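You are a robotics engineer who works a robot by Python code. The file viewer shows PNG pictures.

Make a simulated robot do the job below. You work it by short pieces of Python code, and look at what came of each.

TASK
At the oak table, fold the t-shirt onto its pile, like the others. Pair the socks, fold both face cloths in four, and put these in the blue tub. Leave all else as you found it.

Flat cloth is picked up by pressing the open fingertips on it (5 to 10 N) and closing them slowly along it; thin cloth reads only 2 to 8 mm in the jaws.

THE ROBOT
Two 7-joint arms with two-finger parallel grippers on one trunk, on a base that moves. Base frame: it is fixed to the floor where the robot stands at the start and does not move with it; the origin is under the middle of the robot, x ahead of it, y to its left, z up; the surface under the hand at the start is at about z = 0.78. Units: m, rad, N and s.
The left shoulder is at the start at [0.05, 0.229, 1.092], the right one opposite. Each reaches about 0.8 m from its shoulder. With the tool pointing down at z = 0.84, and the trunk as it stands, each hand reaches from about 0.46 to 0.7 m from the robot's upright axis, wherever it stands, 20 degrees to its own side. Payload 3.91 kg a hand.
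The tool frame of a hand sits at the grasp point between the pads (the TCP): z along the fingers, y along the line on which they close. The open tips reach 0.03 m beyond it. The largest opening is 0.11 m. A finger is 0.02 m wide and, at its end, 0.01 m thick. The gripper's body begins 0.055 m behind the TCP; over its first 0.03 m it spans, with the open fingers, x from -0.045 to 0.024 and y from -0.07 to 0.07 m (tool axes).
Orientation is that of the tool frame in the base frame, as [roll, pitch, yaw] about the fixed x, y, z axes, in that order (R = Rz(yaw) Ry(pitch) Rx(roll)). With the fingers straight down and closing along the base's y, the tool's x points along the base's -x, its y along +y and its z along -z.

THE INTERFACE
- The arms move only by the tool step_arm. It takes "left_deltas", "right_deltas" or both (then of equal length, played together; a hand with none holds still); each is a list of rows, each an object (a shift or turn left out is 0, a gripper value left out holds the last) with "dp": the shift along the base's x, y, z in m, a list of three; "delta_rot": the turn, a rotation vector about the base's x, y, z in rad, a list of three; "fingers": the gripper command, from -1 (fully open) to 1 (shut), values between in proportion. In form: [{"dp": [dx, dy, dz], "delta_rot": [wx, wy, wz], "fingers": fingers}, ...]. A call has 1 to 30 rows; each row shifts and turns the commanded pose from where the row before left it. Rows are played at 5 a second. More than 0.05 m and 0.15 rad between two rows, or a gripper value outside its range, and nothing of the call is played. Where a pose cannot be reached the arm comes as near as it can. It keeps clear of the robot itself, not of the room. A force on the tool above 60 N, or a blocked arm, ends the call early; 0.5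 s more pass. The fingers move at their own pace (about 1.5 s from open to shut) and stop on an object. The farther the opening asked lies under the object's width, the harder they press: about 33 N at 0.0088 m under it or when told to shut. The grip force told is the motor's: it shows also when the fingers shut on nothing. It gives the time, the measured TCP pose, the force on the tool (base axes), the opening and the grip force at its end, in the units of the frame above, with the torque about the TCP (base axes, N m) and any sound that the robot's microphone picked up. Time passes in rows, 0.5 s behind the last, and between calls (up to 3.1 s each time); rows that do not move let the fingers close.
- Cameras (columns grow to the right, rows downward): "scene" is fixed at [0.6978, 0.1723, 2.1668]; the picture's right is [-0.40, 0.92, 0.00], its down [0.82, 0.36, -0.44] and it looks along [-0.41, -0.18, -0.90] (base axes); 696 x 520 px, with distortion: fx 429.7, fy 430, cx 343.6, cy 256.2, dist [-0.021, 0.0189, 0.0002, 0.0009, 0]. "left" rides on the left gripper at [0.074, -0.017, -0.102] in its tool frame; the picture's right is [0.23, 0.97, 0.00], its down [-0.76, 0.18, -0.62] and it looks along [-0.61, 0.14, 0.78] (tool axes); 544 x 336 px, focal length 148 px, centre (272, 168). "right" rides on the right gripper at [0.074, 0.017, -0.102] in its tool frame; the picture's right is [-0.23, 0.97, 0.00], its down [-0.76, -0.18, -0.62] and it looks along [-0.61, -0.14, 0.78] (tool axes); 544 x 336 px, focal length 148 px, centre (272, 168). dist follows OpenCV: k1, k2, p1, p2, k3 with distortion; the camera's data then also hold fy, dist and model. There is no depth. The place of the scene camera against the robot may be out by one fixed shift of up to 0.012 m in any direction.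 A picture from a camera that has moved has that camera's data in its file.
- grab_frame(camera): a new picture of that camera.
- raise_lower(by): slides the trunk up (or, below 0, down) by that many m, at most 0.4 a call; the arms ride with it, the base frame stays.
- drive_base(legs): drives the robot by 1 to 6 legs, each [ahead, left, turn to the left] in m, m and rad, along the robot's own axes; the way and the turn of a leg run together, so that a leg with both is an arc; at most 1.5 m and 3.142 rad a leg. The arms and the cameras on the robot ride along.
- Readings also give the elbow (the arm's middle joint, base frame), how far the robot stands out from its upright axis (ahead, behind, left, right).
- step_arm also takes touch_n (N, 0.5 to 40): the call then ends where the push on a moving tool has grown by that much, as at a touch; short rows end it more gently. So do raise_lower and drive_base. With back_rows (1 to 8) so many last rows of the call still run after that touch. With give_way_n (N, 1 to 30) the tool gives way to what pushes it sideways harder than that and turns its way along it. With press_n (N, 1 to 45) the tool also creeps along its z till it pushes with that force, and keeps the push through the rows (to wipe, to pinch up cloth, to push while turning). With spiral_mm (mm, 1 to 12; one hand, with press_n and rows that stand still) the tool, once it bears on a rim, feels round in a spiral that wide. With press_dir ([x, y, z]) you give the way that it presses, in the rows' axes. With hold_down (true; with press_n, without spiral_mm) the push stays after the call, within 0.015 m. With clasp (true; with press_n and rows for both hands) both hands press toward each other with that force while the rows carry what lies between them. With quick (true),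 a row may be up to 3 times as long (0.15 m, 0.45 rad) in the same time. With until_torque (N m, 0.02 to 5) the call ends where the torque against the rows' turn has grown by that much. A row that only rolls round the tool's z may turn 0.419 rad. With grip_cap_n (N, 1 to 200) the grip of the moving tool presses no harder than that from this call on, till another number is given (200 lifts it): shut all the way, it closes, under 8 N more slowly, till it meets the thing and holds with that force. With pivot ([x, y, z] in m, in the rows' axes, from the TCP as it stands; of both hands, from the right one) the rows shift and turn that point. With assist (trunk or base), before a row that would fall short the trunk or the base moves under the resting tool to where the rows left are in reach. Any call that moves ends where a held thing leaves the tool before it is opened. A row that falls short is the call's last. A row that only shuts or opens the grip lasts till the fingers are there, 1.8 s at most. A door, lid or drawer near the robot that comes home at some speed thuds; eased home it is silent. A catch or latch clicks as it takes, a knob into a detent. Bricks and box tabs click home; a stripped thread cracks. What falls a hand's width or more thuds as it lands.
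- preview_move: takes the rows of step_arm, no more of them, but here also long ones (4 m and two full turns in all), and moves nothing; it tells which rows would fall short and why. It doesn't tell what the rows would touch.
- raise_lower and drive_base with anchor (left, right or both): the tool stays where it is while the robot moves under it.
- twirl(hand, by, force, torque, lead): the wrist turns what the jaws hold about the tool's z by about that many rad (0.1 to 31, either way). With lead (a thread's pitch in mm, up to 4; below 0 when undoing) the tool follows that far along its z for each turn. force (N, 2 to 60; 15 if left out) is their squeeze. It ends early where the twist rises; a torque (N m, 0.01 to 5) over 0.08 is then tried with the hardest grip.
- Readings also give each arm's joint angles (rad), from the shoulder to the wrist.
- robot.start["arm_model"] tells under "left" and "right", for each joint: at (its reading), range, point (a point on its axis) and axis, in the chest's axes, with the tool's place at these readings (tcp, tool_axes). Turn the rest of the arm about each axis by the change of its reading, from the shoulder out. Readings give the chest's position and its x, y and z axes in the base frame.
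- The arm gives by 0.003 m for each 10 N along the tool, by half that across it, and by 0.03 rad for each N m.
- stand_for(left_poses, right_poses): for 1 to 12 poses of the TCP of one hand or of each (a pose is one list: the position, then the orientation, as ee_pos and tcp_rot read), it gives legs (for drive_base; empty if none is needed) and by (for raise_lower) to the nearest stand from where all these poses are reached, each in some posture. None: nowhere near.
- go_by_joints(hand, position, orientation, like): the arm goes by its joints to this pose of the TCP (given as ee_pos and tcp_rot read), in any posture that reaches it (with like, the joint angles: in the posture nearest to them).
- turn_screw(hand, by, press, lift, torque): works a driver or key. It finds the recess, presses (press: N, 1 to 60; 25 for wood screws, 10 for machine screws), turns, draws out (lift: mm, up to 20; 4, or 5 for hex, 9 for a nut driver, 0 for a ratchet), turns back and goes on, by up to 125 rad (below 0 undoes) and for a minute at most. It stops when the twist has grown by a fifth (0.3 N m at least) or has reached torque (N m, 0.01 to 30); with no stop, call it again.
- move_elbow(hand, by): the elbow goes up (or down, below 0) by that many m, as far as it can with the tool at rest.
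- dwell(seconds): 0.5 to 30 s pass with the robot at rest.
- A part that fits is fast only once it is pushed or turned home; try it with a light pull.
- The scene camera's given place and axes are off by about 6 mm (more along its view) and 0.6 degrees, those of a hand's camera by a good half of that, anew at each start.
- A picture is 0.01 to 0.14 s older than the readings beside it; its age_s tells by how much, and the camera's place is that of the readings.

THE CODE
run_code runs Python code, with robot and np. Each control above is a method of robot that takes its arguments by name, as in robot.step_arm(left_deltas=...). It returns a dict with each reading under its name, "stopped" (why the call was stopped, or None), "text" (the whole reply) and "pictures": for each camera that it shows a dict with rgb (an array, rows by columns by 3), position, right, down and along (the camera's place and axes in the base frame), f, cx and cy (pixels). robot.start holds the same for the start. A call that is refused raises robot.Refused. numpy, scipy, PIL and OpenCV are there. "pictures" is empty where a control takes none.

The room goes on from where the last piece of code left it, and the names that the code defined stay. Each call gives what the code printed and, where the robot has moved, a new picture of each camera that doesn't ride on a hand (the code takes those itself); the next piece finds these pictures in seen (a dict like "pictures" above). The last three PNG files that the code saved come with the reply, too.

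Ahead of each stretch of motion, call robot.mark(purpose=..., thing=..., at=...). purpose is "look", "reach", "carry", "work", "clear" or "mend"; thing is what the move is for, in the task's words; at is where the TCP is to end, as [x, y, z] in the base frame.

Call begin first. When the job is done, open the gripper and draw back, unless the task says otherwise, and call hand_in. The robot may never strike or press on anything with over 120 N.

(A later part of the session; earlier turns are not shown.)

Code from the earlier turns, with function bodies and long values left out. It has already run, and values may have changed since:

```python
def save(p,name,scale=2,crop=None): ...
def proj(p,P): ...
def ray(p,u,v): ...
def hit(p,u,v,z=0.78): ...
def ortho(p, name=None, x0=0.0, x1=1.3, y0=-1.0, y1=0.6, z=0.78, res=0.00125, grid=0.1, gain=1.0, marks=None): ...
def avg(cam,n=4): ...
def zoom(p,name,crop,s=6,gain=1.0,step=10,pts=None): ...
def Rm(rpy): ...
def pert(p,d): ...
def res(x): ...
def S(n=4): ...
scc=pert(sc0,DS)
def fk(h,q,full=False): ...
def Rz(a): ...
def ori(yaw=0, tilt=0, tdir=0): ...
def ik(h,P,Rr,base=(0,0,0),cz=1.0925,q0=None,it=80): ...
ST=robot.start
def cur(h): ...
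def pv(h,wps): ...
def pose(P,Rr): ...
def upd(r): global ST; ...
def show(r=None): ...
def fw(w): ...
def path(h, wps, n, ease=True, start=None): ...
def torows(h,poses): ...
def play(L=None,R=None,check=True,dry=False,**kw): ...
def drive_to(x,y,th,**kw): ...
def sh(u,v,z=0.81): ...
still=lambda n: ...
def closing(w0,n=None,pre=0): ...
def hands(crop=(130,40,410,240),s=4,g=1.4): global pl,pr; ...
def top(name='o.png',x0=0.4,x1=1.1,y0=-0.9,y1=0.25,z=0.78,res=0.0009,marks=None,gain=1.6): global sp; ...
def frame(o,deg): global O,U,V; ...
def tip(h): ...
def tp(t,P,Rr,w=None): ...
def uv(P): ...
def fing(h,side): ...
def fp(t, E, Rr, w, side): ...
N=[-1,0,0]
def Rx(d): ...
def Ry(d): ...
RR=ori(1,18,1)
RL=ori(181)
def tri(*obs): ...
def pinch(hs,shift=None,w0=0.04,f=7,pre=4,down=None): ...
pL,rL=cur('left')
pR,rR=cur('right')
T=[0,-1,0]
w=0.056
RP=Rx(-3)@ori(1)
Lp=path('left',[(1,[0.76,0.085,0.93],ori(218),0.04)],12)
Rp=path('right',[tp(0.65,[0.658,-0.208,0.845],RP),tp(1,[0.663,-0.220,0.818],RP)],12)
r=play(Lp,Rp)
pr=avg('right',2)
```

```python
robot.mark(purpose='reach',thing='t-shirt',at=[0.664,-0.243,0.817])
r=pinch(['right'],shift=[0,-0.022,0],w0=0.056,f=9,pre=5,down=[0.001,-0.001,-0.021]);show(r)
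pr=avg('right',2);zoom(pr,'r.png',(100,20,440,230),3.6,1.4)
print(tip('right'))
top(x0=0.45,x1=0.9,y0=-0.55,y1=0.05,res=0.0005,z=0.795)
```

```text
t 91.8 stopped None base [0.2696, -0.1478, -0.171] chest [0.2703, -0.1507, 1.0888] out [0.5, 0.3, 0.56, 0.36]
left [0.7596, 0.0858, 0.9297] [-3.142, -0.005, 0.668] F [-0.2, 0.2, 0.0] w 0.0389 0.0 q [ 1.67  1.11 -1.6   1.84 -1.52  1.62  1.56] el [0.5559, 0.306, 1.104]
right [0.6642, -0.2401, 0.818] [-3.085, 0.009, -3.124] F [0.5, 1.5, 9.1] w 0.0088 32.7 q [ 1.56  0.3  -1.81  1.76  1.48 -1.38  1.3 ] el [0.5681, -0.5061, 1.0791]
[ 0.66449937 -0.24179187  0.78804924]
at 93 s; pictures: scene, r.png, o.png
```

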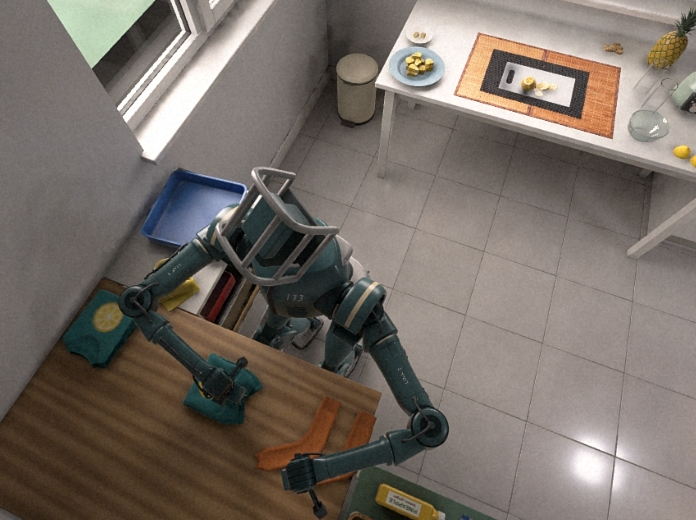

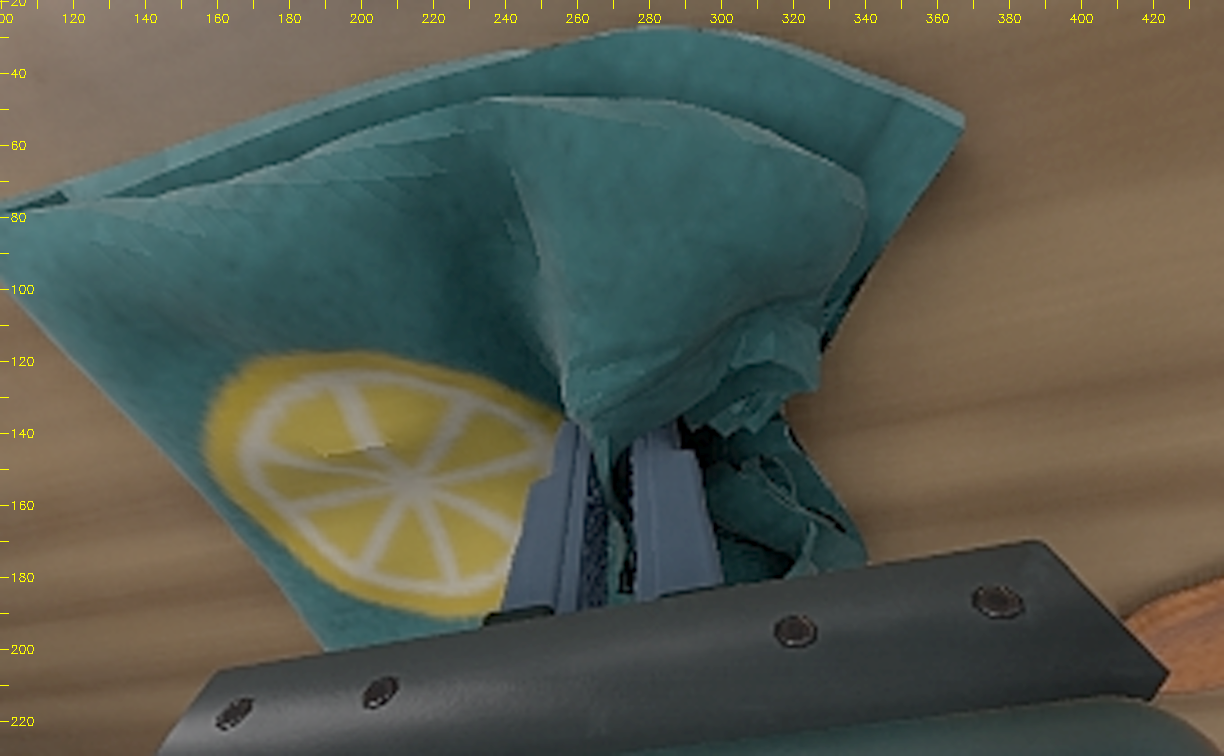

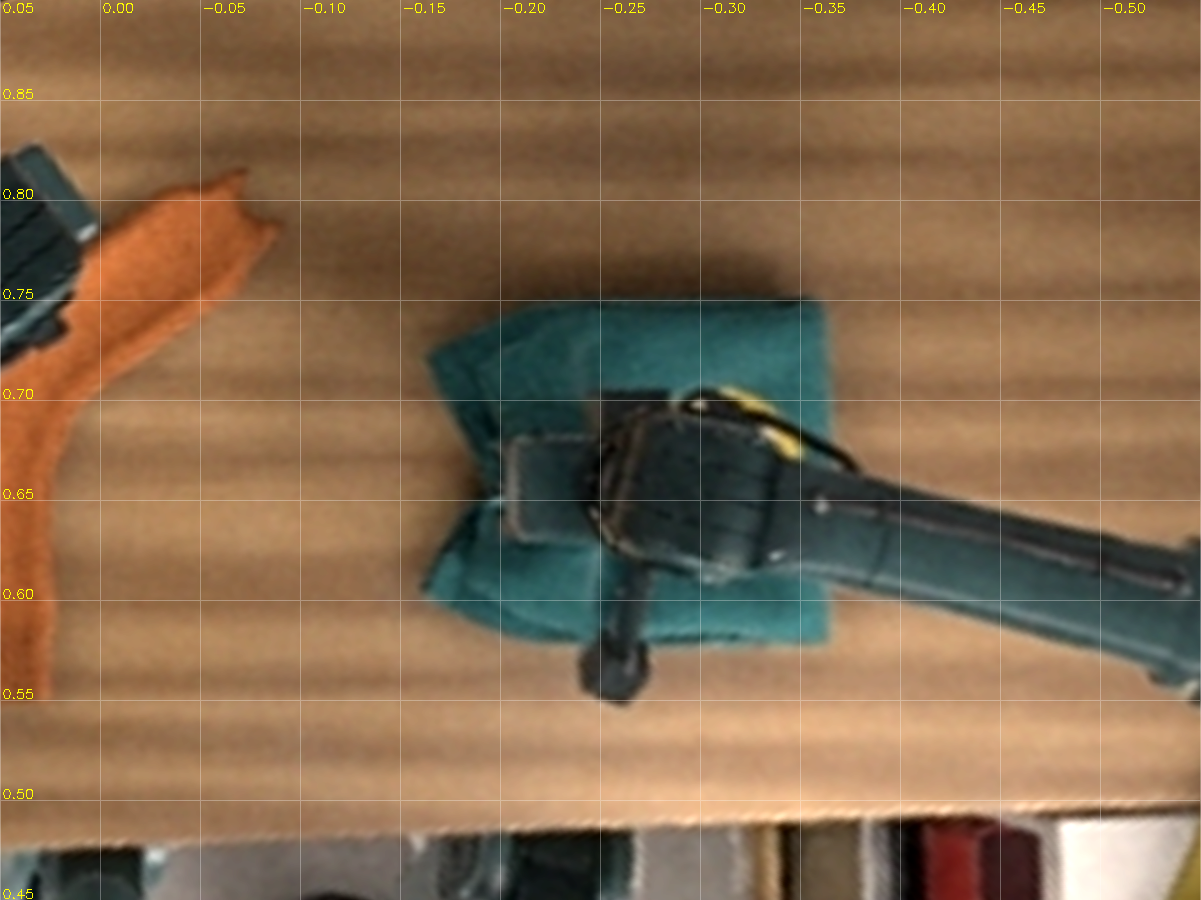

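```python
robot.mark(purpose='carry',thing='t-shirt',at=[0.66,-0.742,0.86])
Rp=path('right',[tp(0.45,[0.664,-0.262,0.86],RP),tp(1,[0.655,-0.345,0.945],ori(-8,8,82))],11)
r=play(None,Rp);show(r)
pr=avg('right',2);zoom(pr,'r.png',(60,0,480,230),3,1.4)
pl=avg('left',2);zoom(pl,'l.png',(272,0,544,336),3,1.4)
sp=S(3);zoom(sp,'o.png',(90,290,300,460),5,1.6)
```

```text
t 95.5 stopped None base [0.2696, -0.1478, -0.171] chest [0.2708, -0.1508, 1.0884] out [0.5, 0.3, 0.56, 0.49]
left [0.76, 0.0857, 0.9295] [-3.142, -0.005, 0.668] F [-0.3, 0.3, 0.1] w 0.0389 0.2 q [ 1.67  1.11 -1.6   1.83 -1.52  1.62  1.56] el [0.556, 0.306, 1.1029]
right [0.654, -0.3506, 0.9708] [3.007, -0.005, 3.007] F [0.0, 0.1, -0.4] w 0.0087 33.1 q [ 1.76  0.76 -1.56  1.95  1.8  -1.53  1.16] el [0.479, -0.621, 1.1319]
at 97 s; pictures: scene, r.png, l.png, o.png
```

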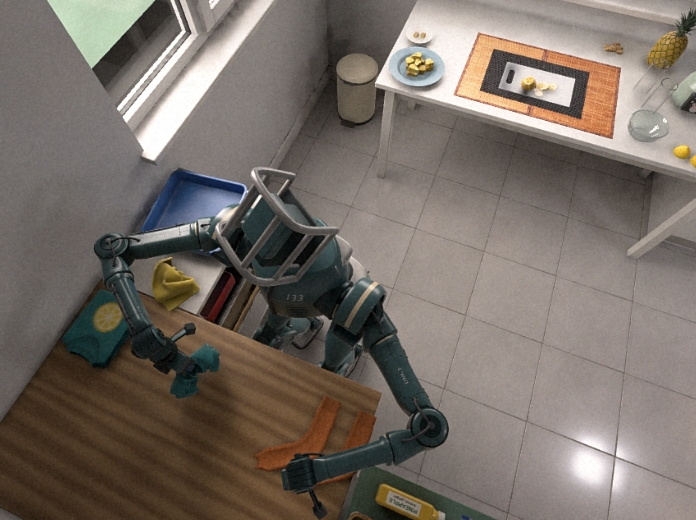

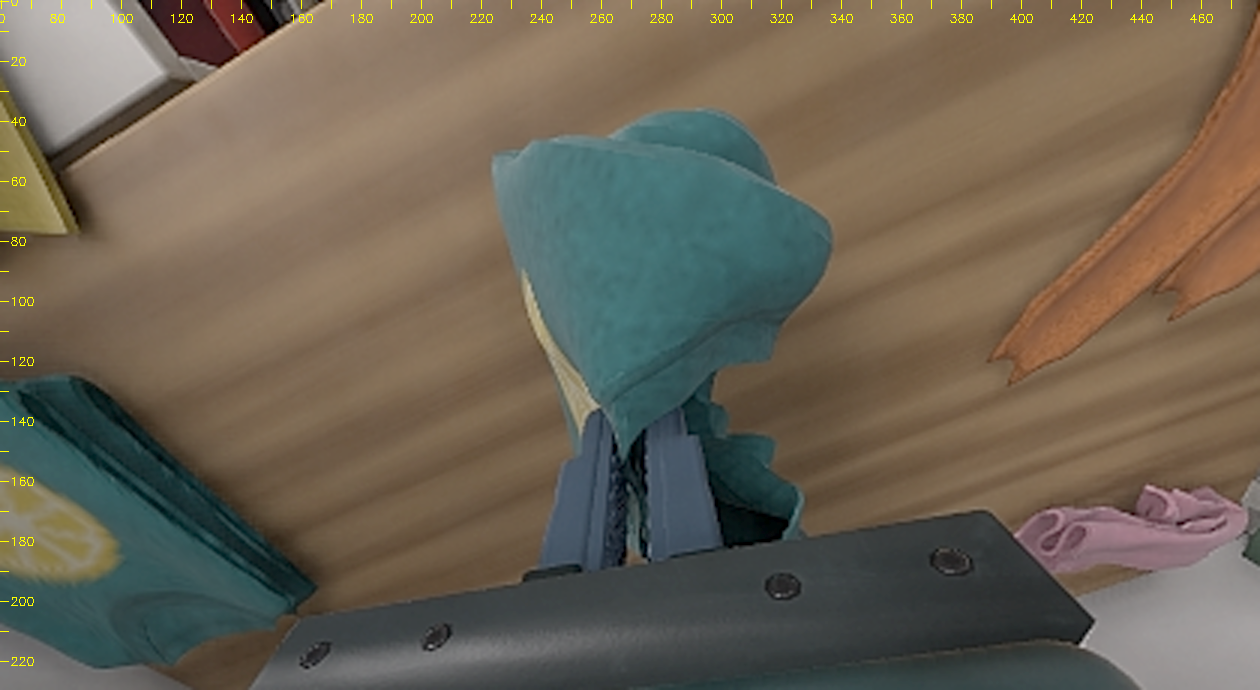

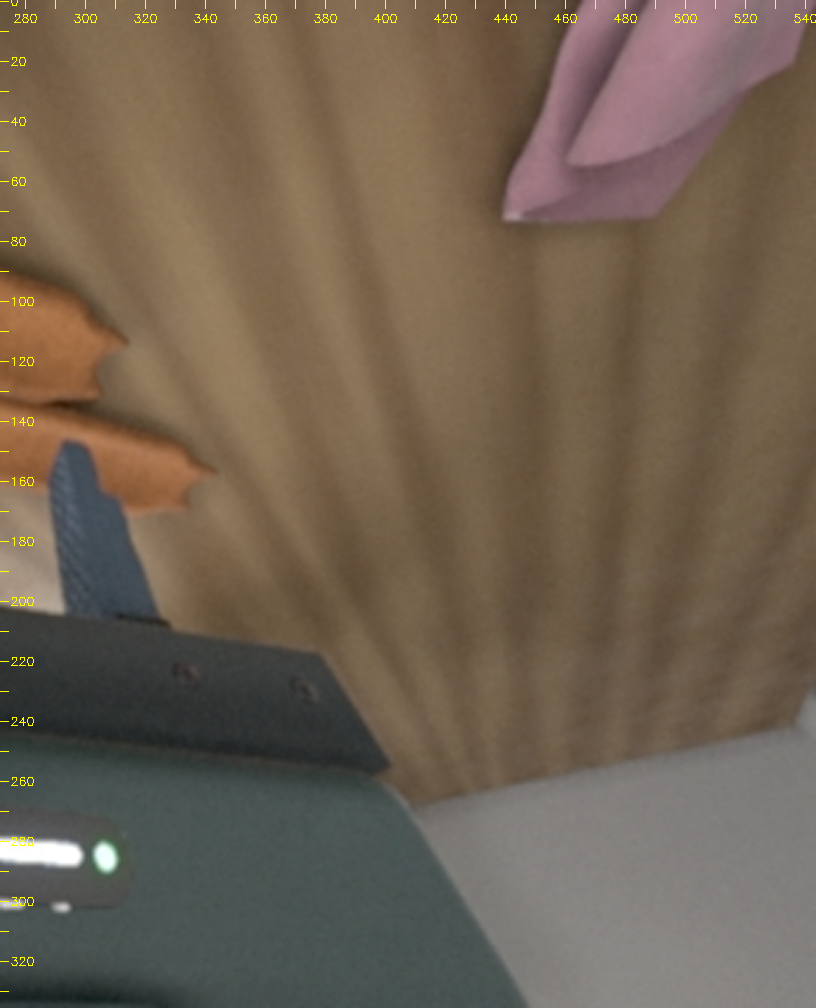

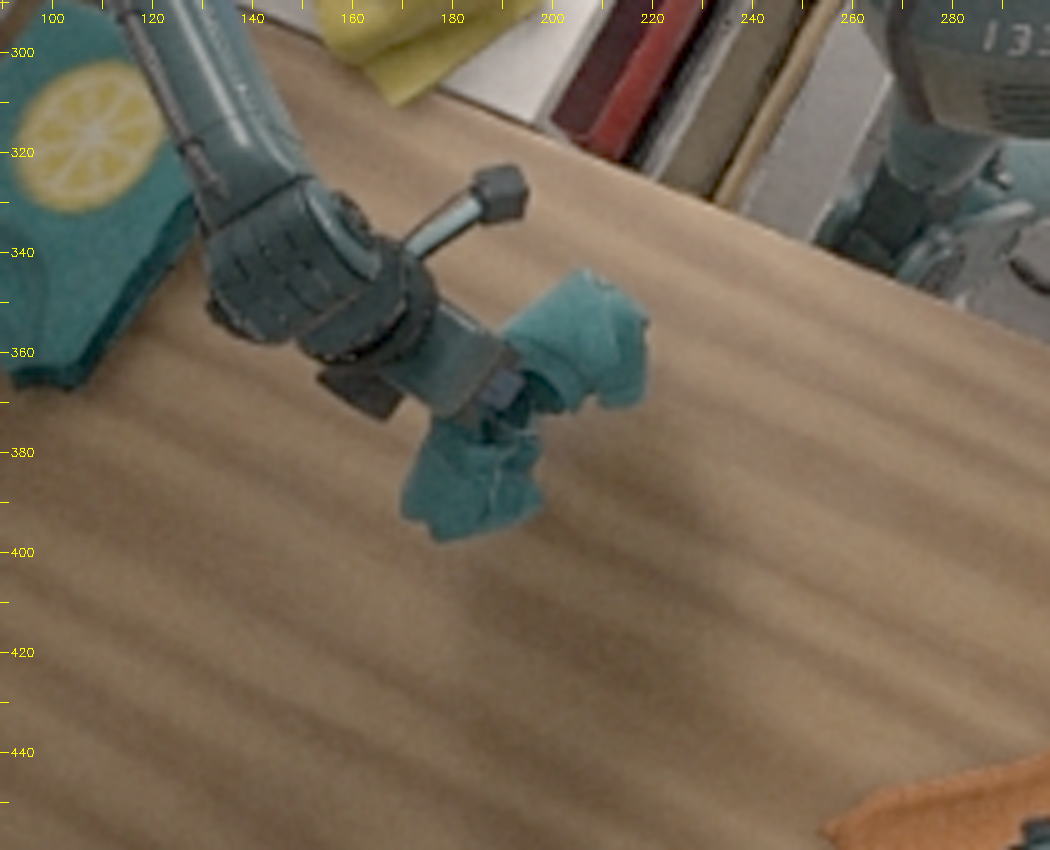

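```python
Rp=path('right',[tp(0.5,[0.61,-0.56,0.965],ori(-50,8,40)),tp(1,[0.545,-0.742,0.955],ori(-90.3,8,0))],17)
r=play(None,Rp);show(r)
pr=avg('right',2);zoom(pr,'r.png',(60,0,480,230),3,1.4,pts=[[0.546,-0.654,0.806],[0.546,-0.742,0.806],[0.546,-0.83,0.806],[0.75,-0.654,0.806]])
sp=S(3);zoom(sp,'o.png',(30,240,200,390),6,1.6)
```

```text
t 100.6 stopped None base [0.2696, -0.1478, -0.171] chest [0.2708, -0.1509, 1.0887] out [0.5, 0.3, 0.56, 0.6]
left [0.76, 0.0855, 0.9295] [-3.142, -0.005, 0.668] F [-0.2, 0.3, 0.0] w 0.0389 0.1 q [ 1.67  1.11 -1.6   1.84 -1.52  1.62  1.56] el [0.556, 0.306, 1.1029]
right [0.5409, -0.7423, 0.9848] [2.997, 0.0, 1.564] F [-0.2, 0.1, -0.7] w 0.008 32.1 q [ 1.75  1.64 -1.47  1.7   1.61 -1.7   1.48] el [0.2289, -0.691, 1.0901]
at 102 s; pictures: scene, r.png, o.png
```

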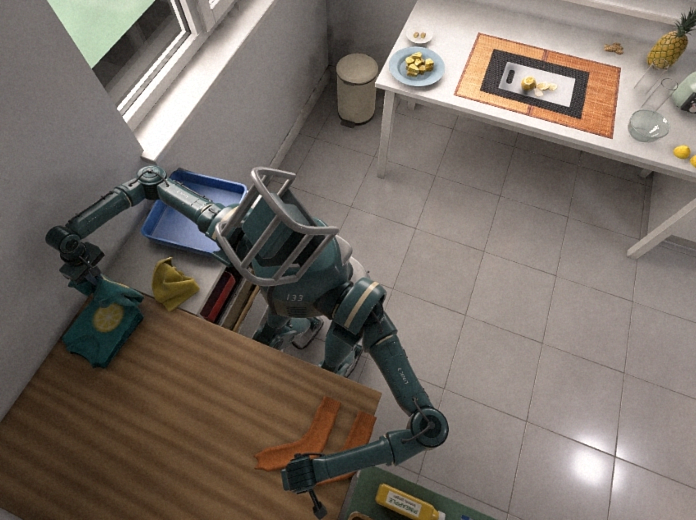

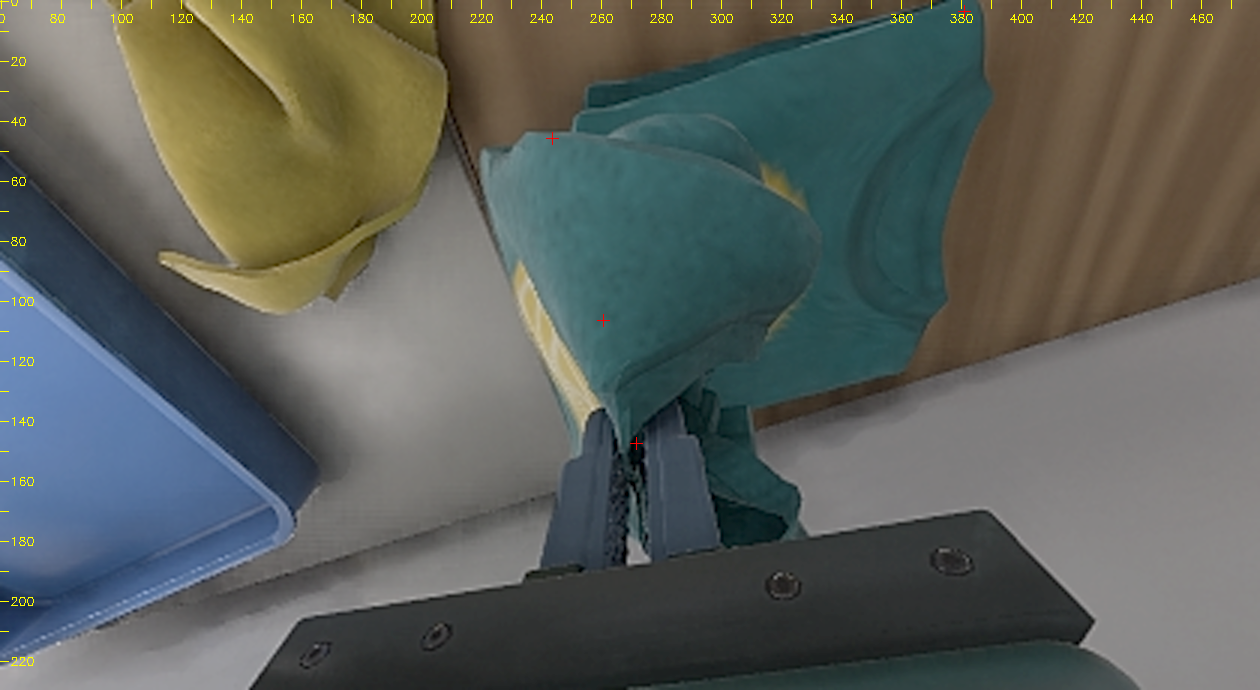

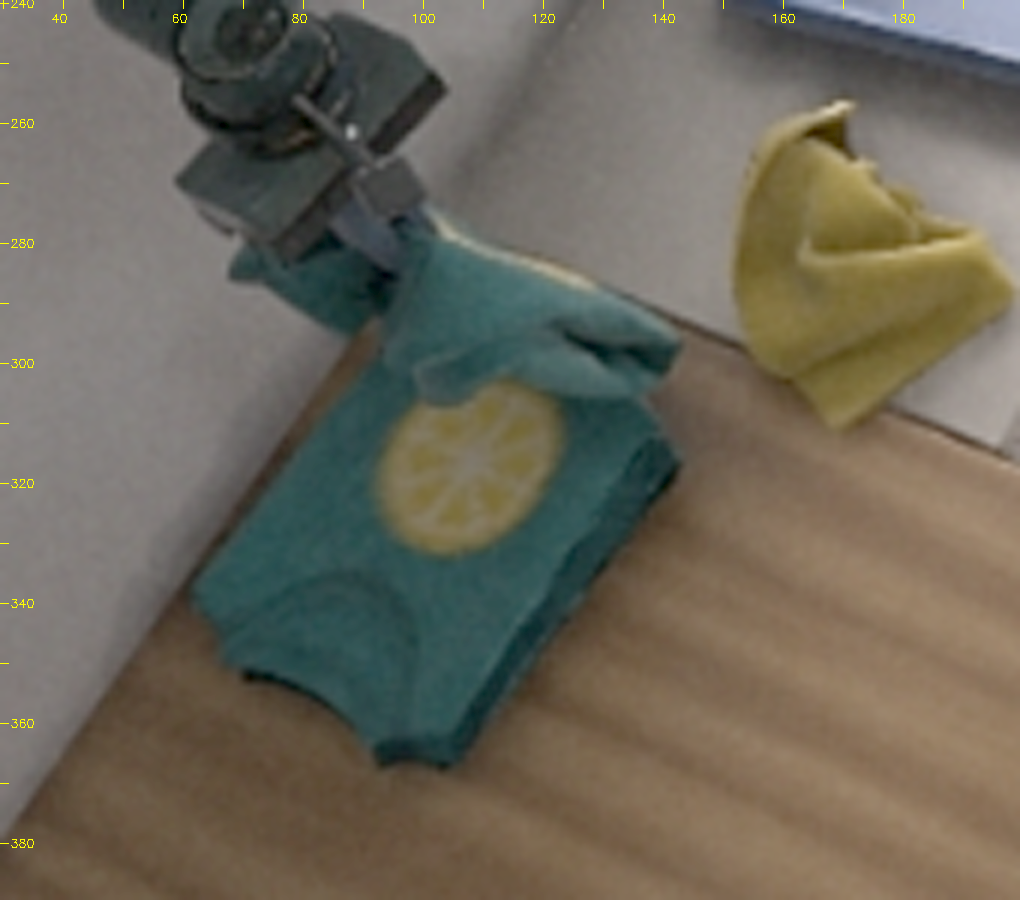

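```python
print('near-left',tri((scc,(139,309.5)),(pr,(251.5,40))))
print('far-left',tri((scc,(104.5,361.5)),(pr,(386.5,1))))
print('far-right',tri((scc,(61.5,338.5)),(pr,(361,124))))
print('neckR',tri((scc,(66,349)),(pr,(375,100))))
print('packet corner',tri((sp,(143,298)),(pr,(220.5,50))))
print('tail corner',tri((sp,(100,304)),(pr,(333,78))))
for z in (0.806,0.815): print(z,[hit(pr,*q,z).round(3) for q in ((251.5,40),(386.5,1),(361,124),(375,100),(390,31))])
```

```text
near-left (array([ 0.5578, -0.6512,  0.8164]), [0.0005, 0.0005])
far-left (array([ 0.7468, -0.6515,  0.8162]), [0.0035, 0.0035])
far-right (array([ 0.7426, -0.831 ,  0.809 ]), [0.002, 0.002])
neckR (array([ 0.7631, -0.7886,  0.8128]), [0.0005, 0.0005])
packet corner (array([ 0.5175, -0.653 ,  0.8331]), [0.0029, 0.0029])
tail corner (array([ 0.6084, -0.6957,  0.9477]), [0.0051, 0.0051])
0.806 [array([ 0.559, -0.651,  0.806]), array([ 0.758, -0.653,  0.806]), array([ 0.746, -0.835,  0.806]), array([ 0.768, -0.791,  0.806]), array([ 0.772, -0.688,  0.806])]
0.815 [array([ 0.558, -0.651,  0.815]), array([ 0.751, -0.654,  0.815]), array([ 0.739, -0.83 ,  0.815]), array([ 0.761, -0.787,  0.815]), array([ 0.765, -0.688,  0.815])]
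at 102 s; pictures: none, as the robot has not moved
```

```python
Y=-0.7415
Rp=path('right',[tp(0.18,[0.562,Y,0.936],ori(-90.3,9,0)),tp(0.45,[0.606,Y,0.919],ori(-90.3,14,0)),tp(0.72,[0.650,Y,0.884],ori(-90.3,20,0)),tp(1,[0.674,Y,0.845],ori(-90.3,24,0))],18)
r=play(None,Rp);show(r)
pr=avg('right',2);zoom(pr,'r.png',(60,0,480,230),3,1.4,pts=[[0.557,-0.652,0.815],[0.548,-0.742,0.812],[0.548,-0.83,0.81],[0.748,-0.652,0.815]])
sp=S(3);zoom(sp,'o.png',(30,240,200,390),6,1.6)
```

```text
t 106.4 stopped None base [0.2696, -0.1478, -0.171] chest [0.2709, -0.1511, 1.0918] out [0.52, 0.3, 0.56, 0.59]
left [0.7599, 0.0857, 0.9295] [-3.142, -0.005, 0.668] F [-0.4, 0.4, -0.2] w 0.0389 0.1 q [ 1.65  1.11 -1.58  1.84 -1.53  1.62  1.56] el [0.5561, 0.3059, 1.1041]
right [0.6618, -0.7412, 0.8731] [2.723, -0.005, 1.56] F [-0.1, -0.3, 1.2] w 0.0078 32.2 q [ 1.52  1.44 -1.65  1.52  1.61 -1.02  1.48] el [0.2898, -0.696, 1.0869]
at 110 s; pictures: scene, r.png, o.png
```

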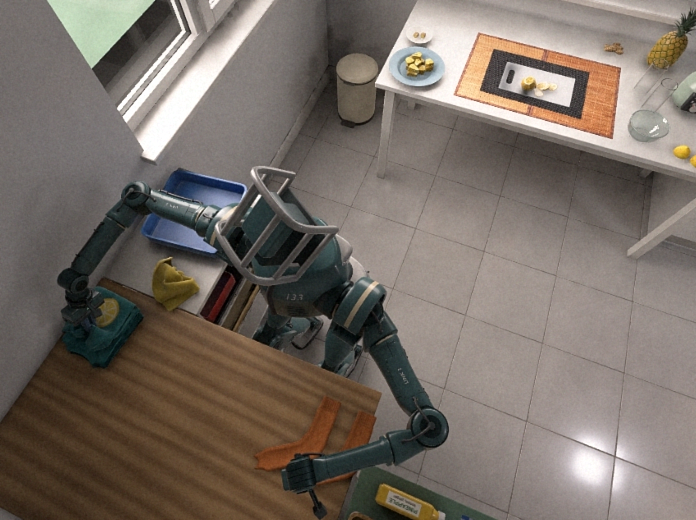

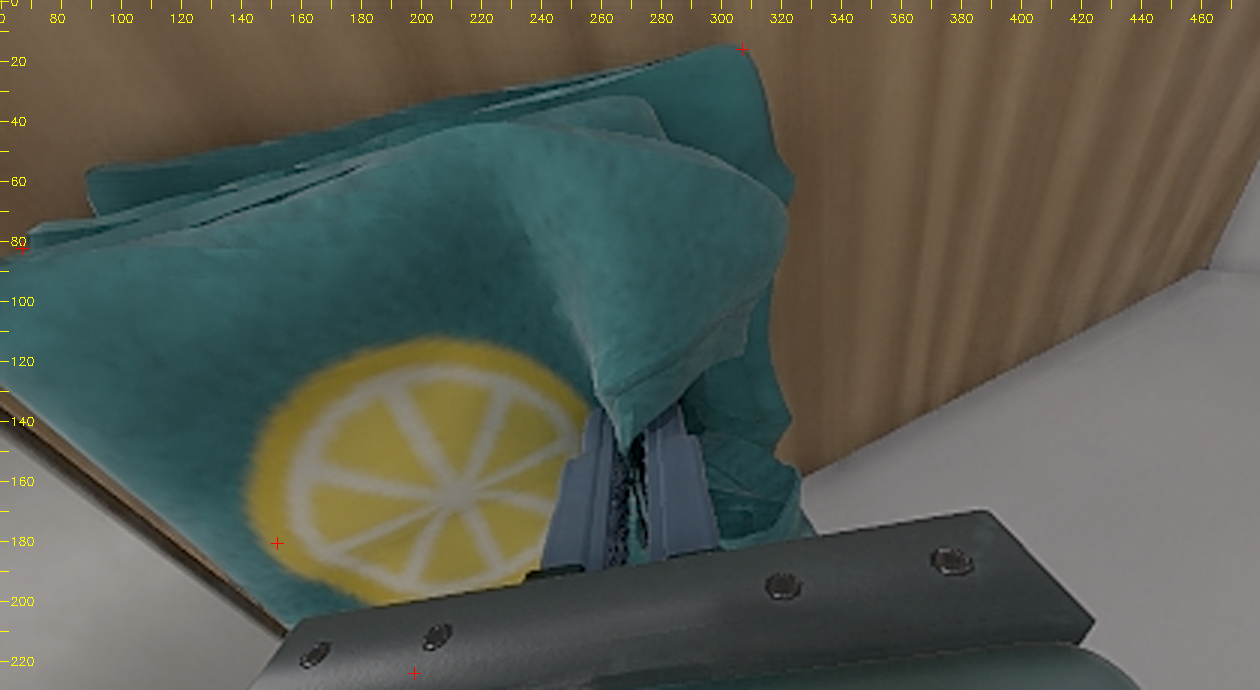

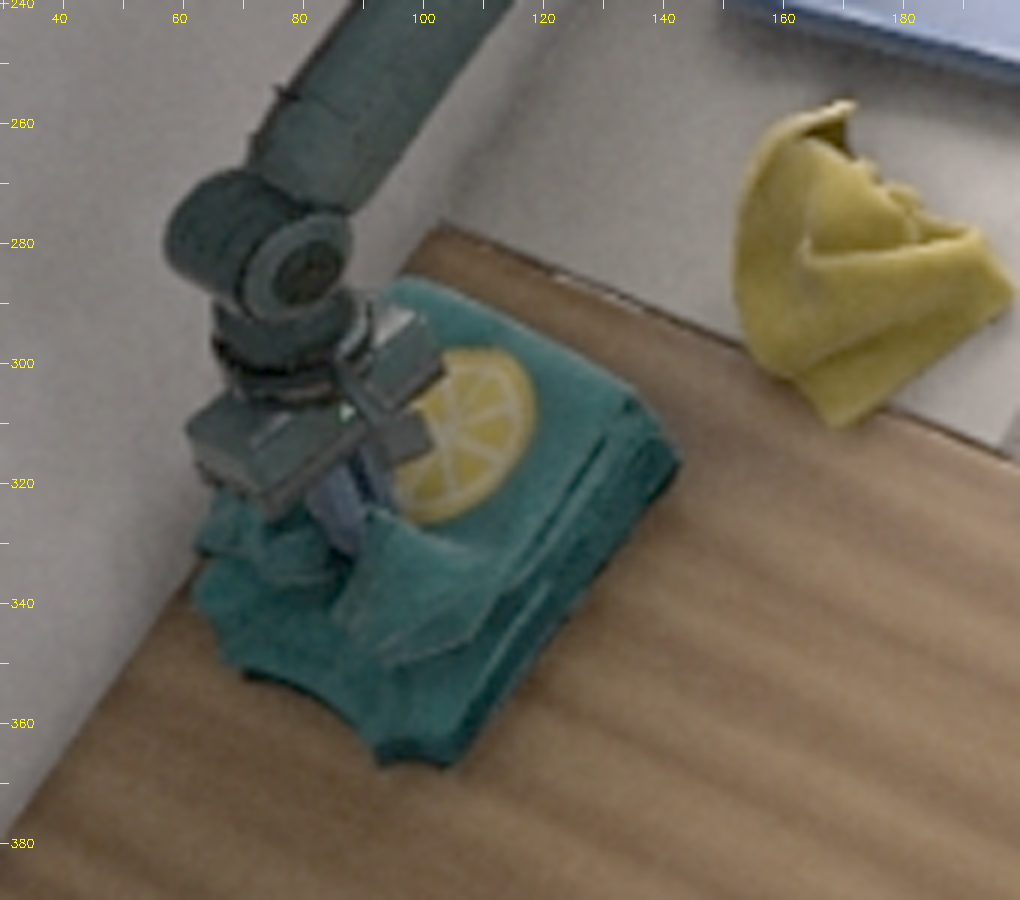

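```python
print(hit(pr,272,33,0.826))
E=fing('right',N);print(E)
robot.mark(purpose='clear',thing='t-shirt',at=[0.70,-0.742,0.88])
Rp=path('right',[fp(0.4,E+[0,0,-0.001],ori(-90.3,20,0),0.036,N),fp(1,E+[0.002,0,0.0],ori(-90.3,12,0),0.085,N)],9,ease=False)
r=play(None,Rp);show(r)
pr=avg('right',2);zoom(pr,'r.png',(60,0,480,230),3,1.4,pts=[[0.557,-0.652,0.815],[0.548,-0.742,0.812],[0.548,-0.83,0.81],[0.748,-0.652,0.815]])
sp=S(3);zoom(sp,'o.png',(30,240,200,390),6,1.6)
```

```text
[ 0.70576665 -0.65735806  0.826     ]
[ 0.67043203 -0.74114821  0.84410525]
t 112.6 stopped None base [0.2696, -0.1478, -0.171] chest [0.2712, -0.151, 1.0918] out [0.59, 0.3, 0.56, 0.56]
left [0.7601, 0.0857, 0.9293] [-3.142, -0.005, 0.668] F [-0.3, 0.3, -0.1] w 0.0389 0.2 q [ 1.65  1.11 -1.58  1.84 -1.53  1.62  1.56] el [0.5561, 0.3059, 1.1041]
right [0.7082, -0.7409, 0.8815] [2.93, 0.002, 1.571] F [-0.3, -0.2, 0.4] w 0.0847 0.1 q [ 1.56  1.17 -1.64  1.2   1.62 -1.29  1.44] el [0.374, -0.6821, 1.089]
at 113 s; pictures: scene, r.png, o.png
```

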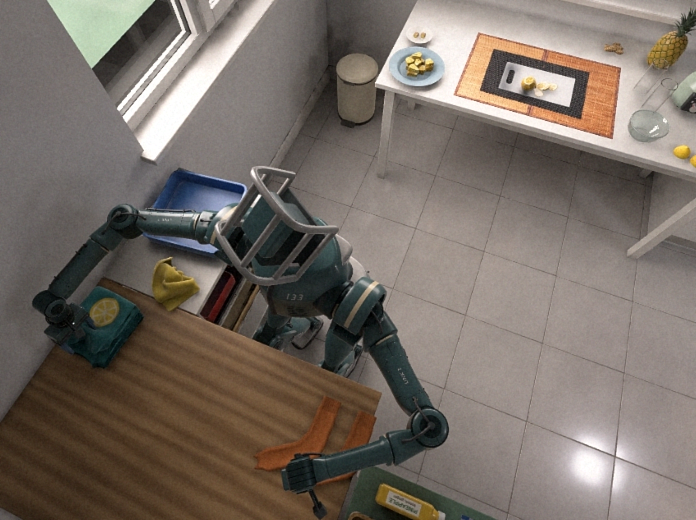

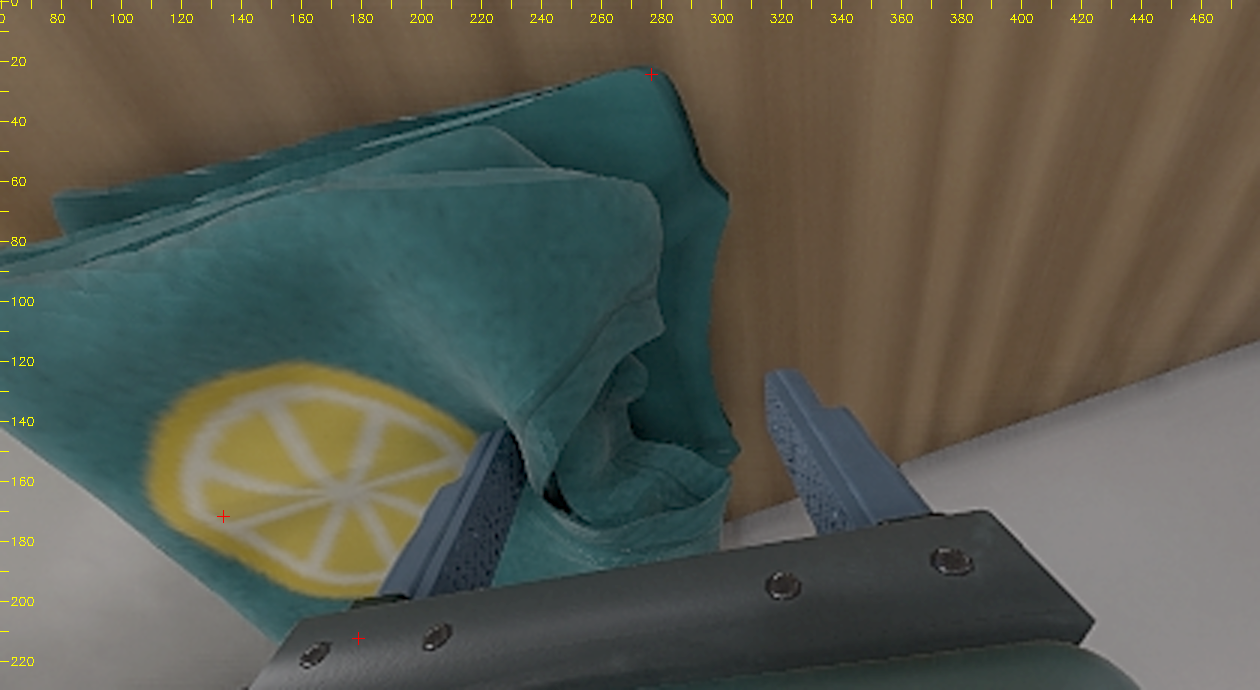

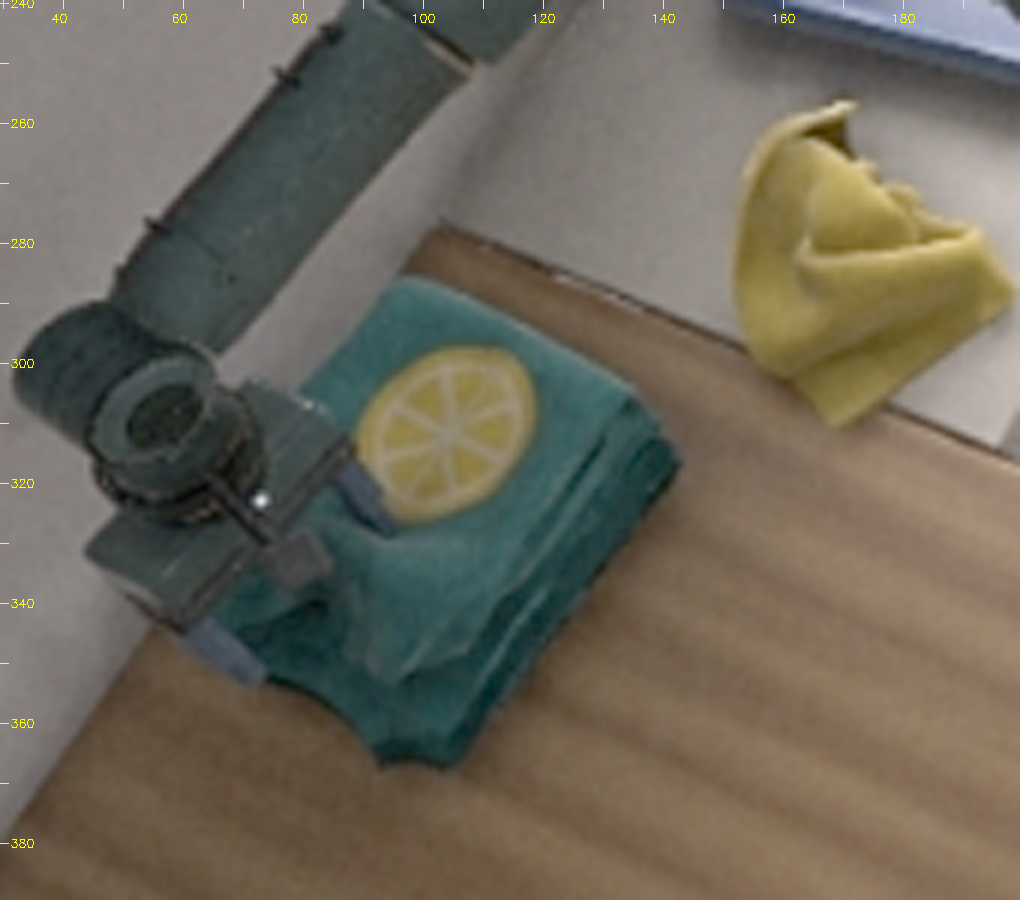

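```python
pr=avg('right',5);zoom(pr,'r.png',(150,10,330,200),6,1.8)
sp=S(8);zoom(sp,'o.png',(55,300,145,375),13,2.0)
```

```text
at 113 s; pictures: r.png, o.png
```

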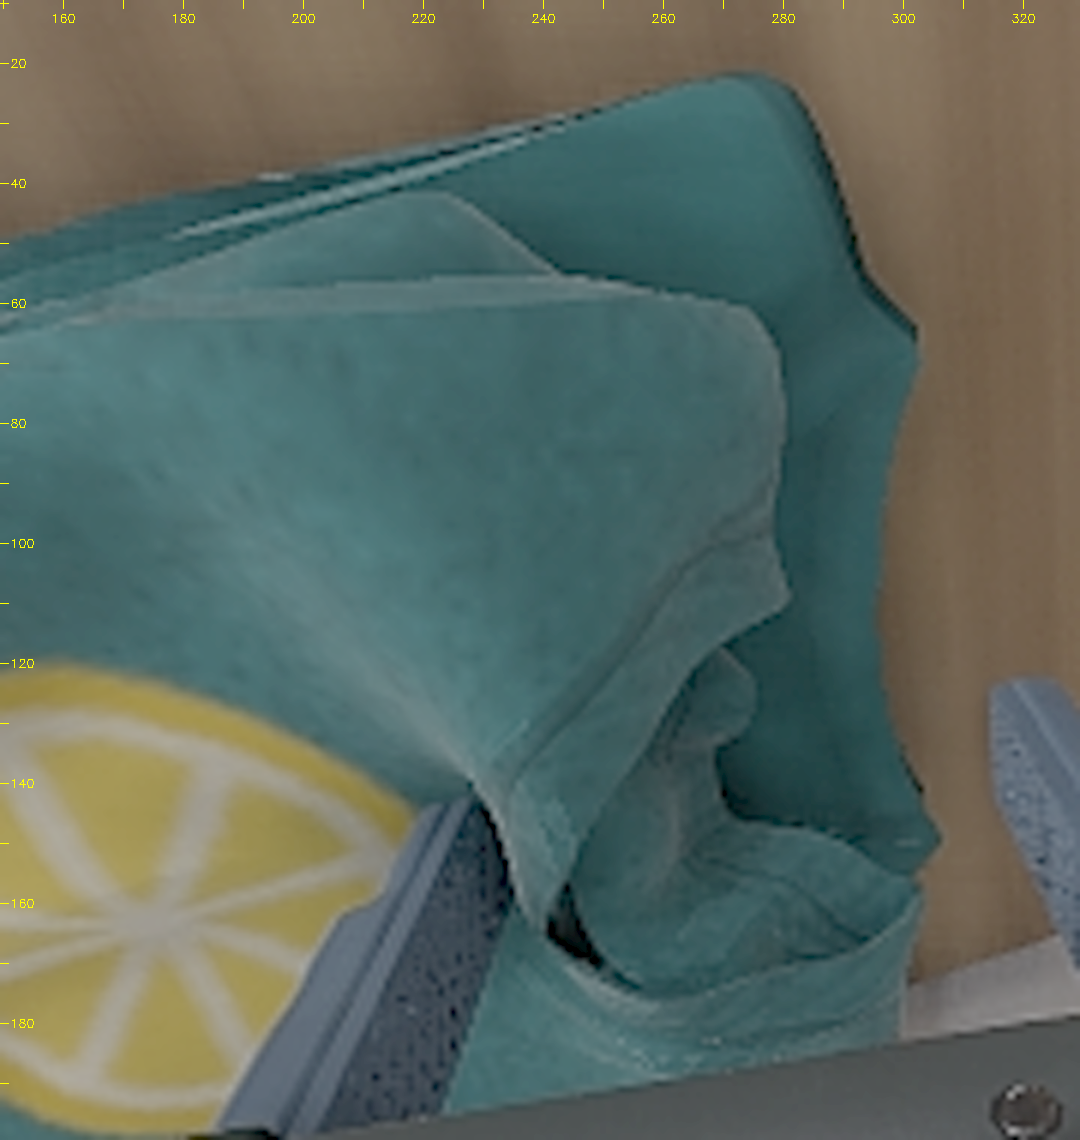

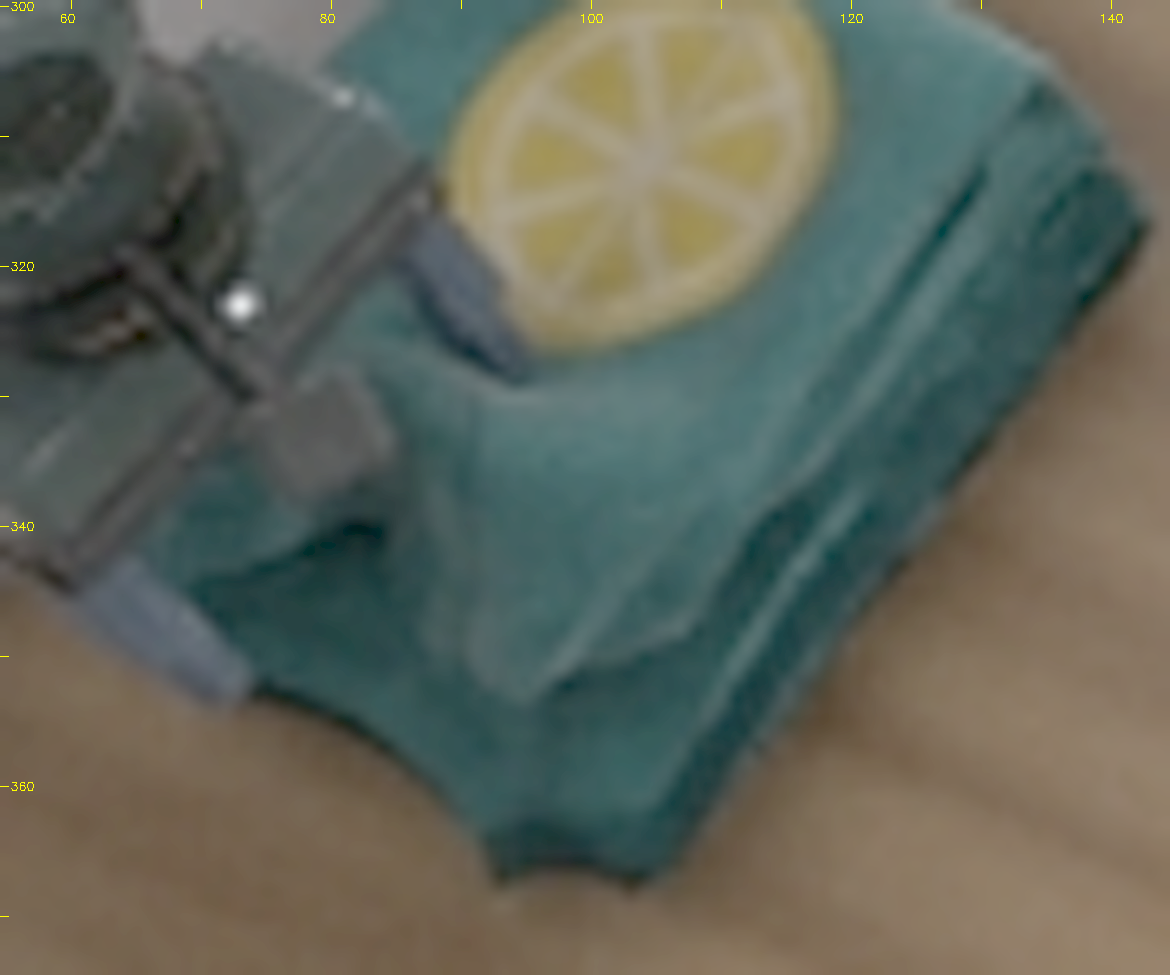

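```python
r=upd(robot.dwell(seconds=8))
pr=avg('right',4);zoom(pr,'r.png',(150,10,330,200),6,1.8)
sp=S(6);zoom(sp,'o.png',(55,300,145,375),13,2.0)
```

```text
at 121 s; pictures: scene, r.png, o.png
```

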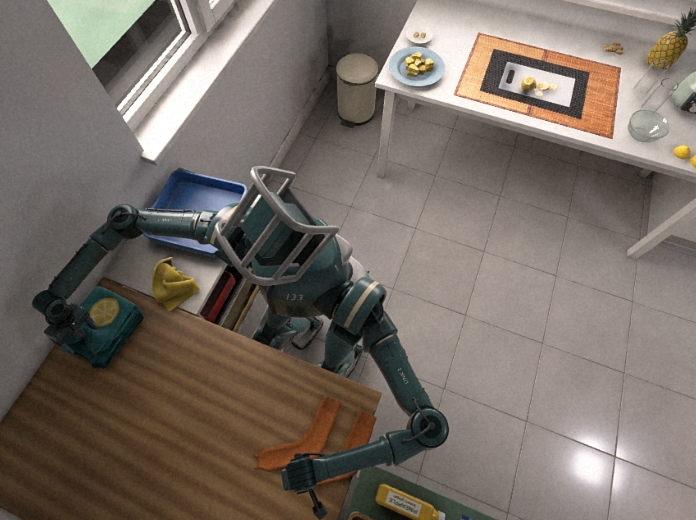

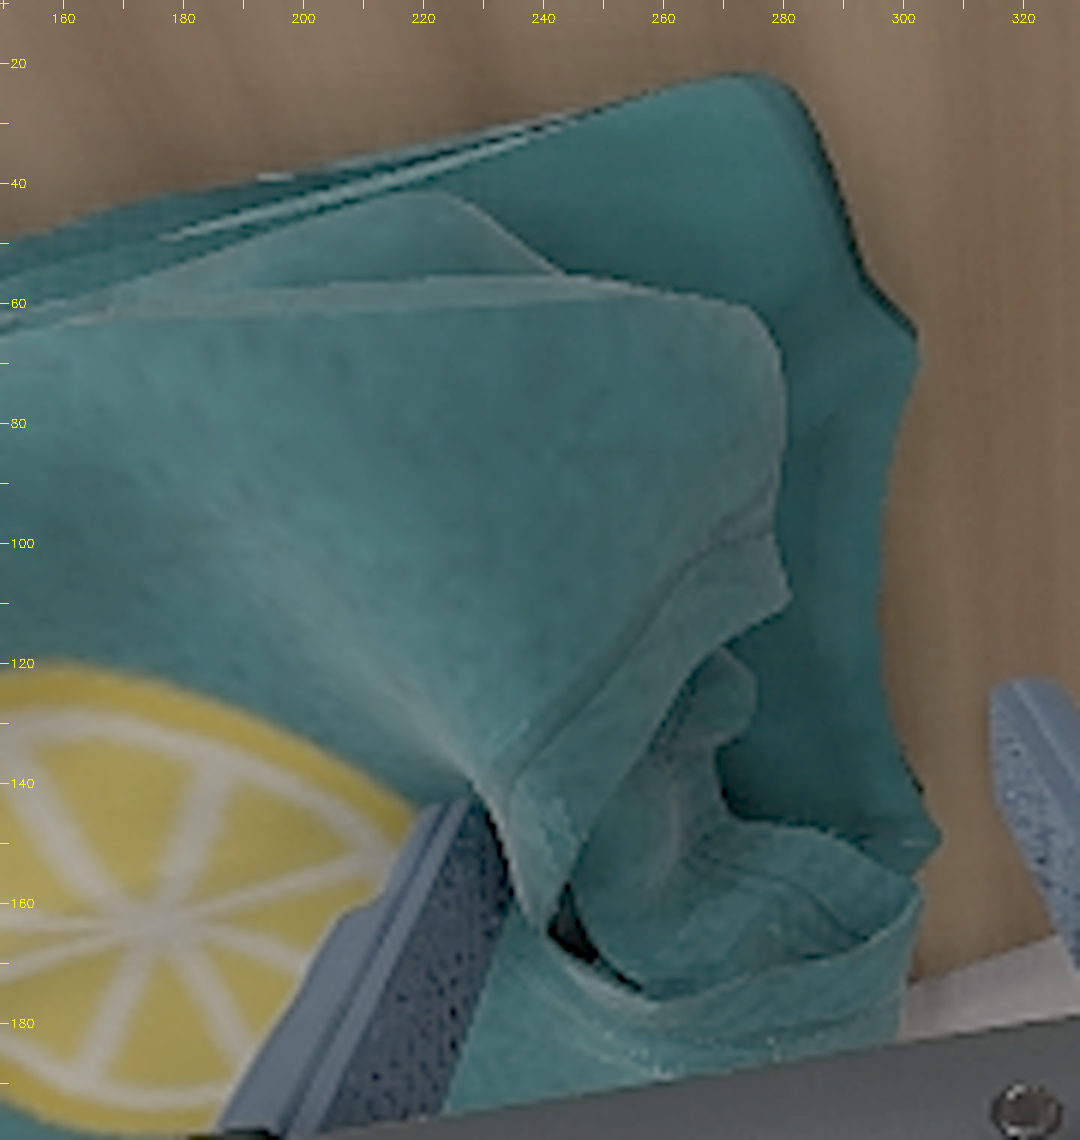

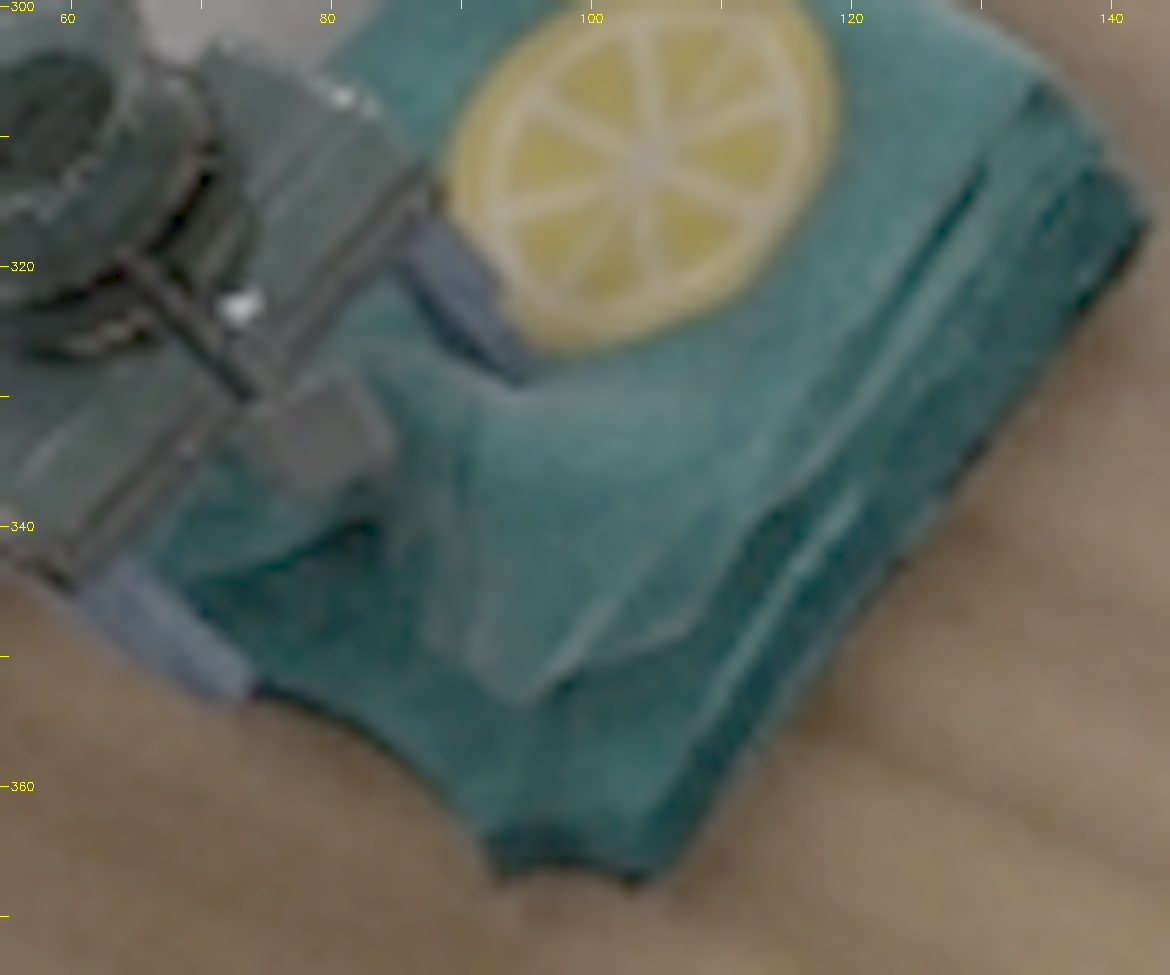

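```python
robot.mark(purpose='look',thing='t-shirt',at=[0.835,-0.67,0.86])
t0=tip('right')
Rp=path('right',[tp(0.35,t0+[0.012,0.004,0.05],ori(-92,14,0)),tp(0.72,[0.81,-0.70,0.885],ori(-98,20,0)),tp(1,[0.855,-0.68,0.835],ori(-104,24,0),0.05)],13)
r=play(None,Rp);show(r)
pr=avg('right',4);zoom(pr,'r.png',(40,40,260,220),6,1.8)
sp=S(6);zoom(sp,'o.png',(55,280,150,375),11,2.0)
```

```text
t 124.0 stopped None base [0.2696, -0.1478, -0.171] chest [0.2709, -0.1512, 1.091] out [0.7, 0.3, 0.56, 0.5]
left [0.7599, 0.0856, 0.9296] [-3.142, -0.005, 0.668] F [-0.4, 0.2, 0.0] w 0.0389 0.2 q [ 1.65  1.11 -1.58  1.84 -1.52  1.62  1.56] el [0.5558, 0.306, 1.1031]
right [0.8425, -0.6801, 0.8625] [2.736, -0.103, 1.346] F [0.1, -0.2, 0.2] w 0.05 0.0 q [ 1.47  0.81 -1.58  0.87  1.62 -1.05  1.7 ] el [0.471, -0.63, 1.068]
at 124 s; pictures: scene, r.png, o.png
```

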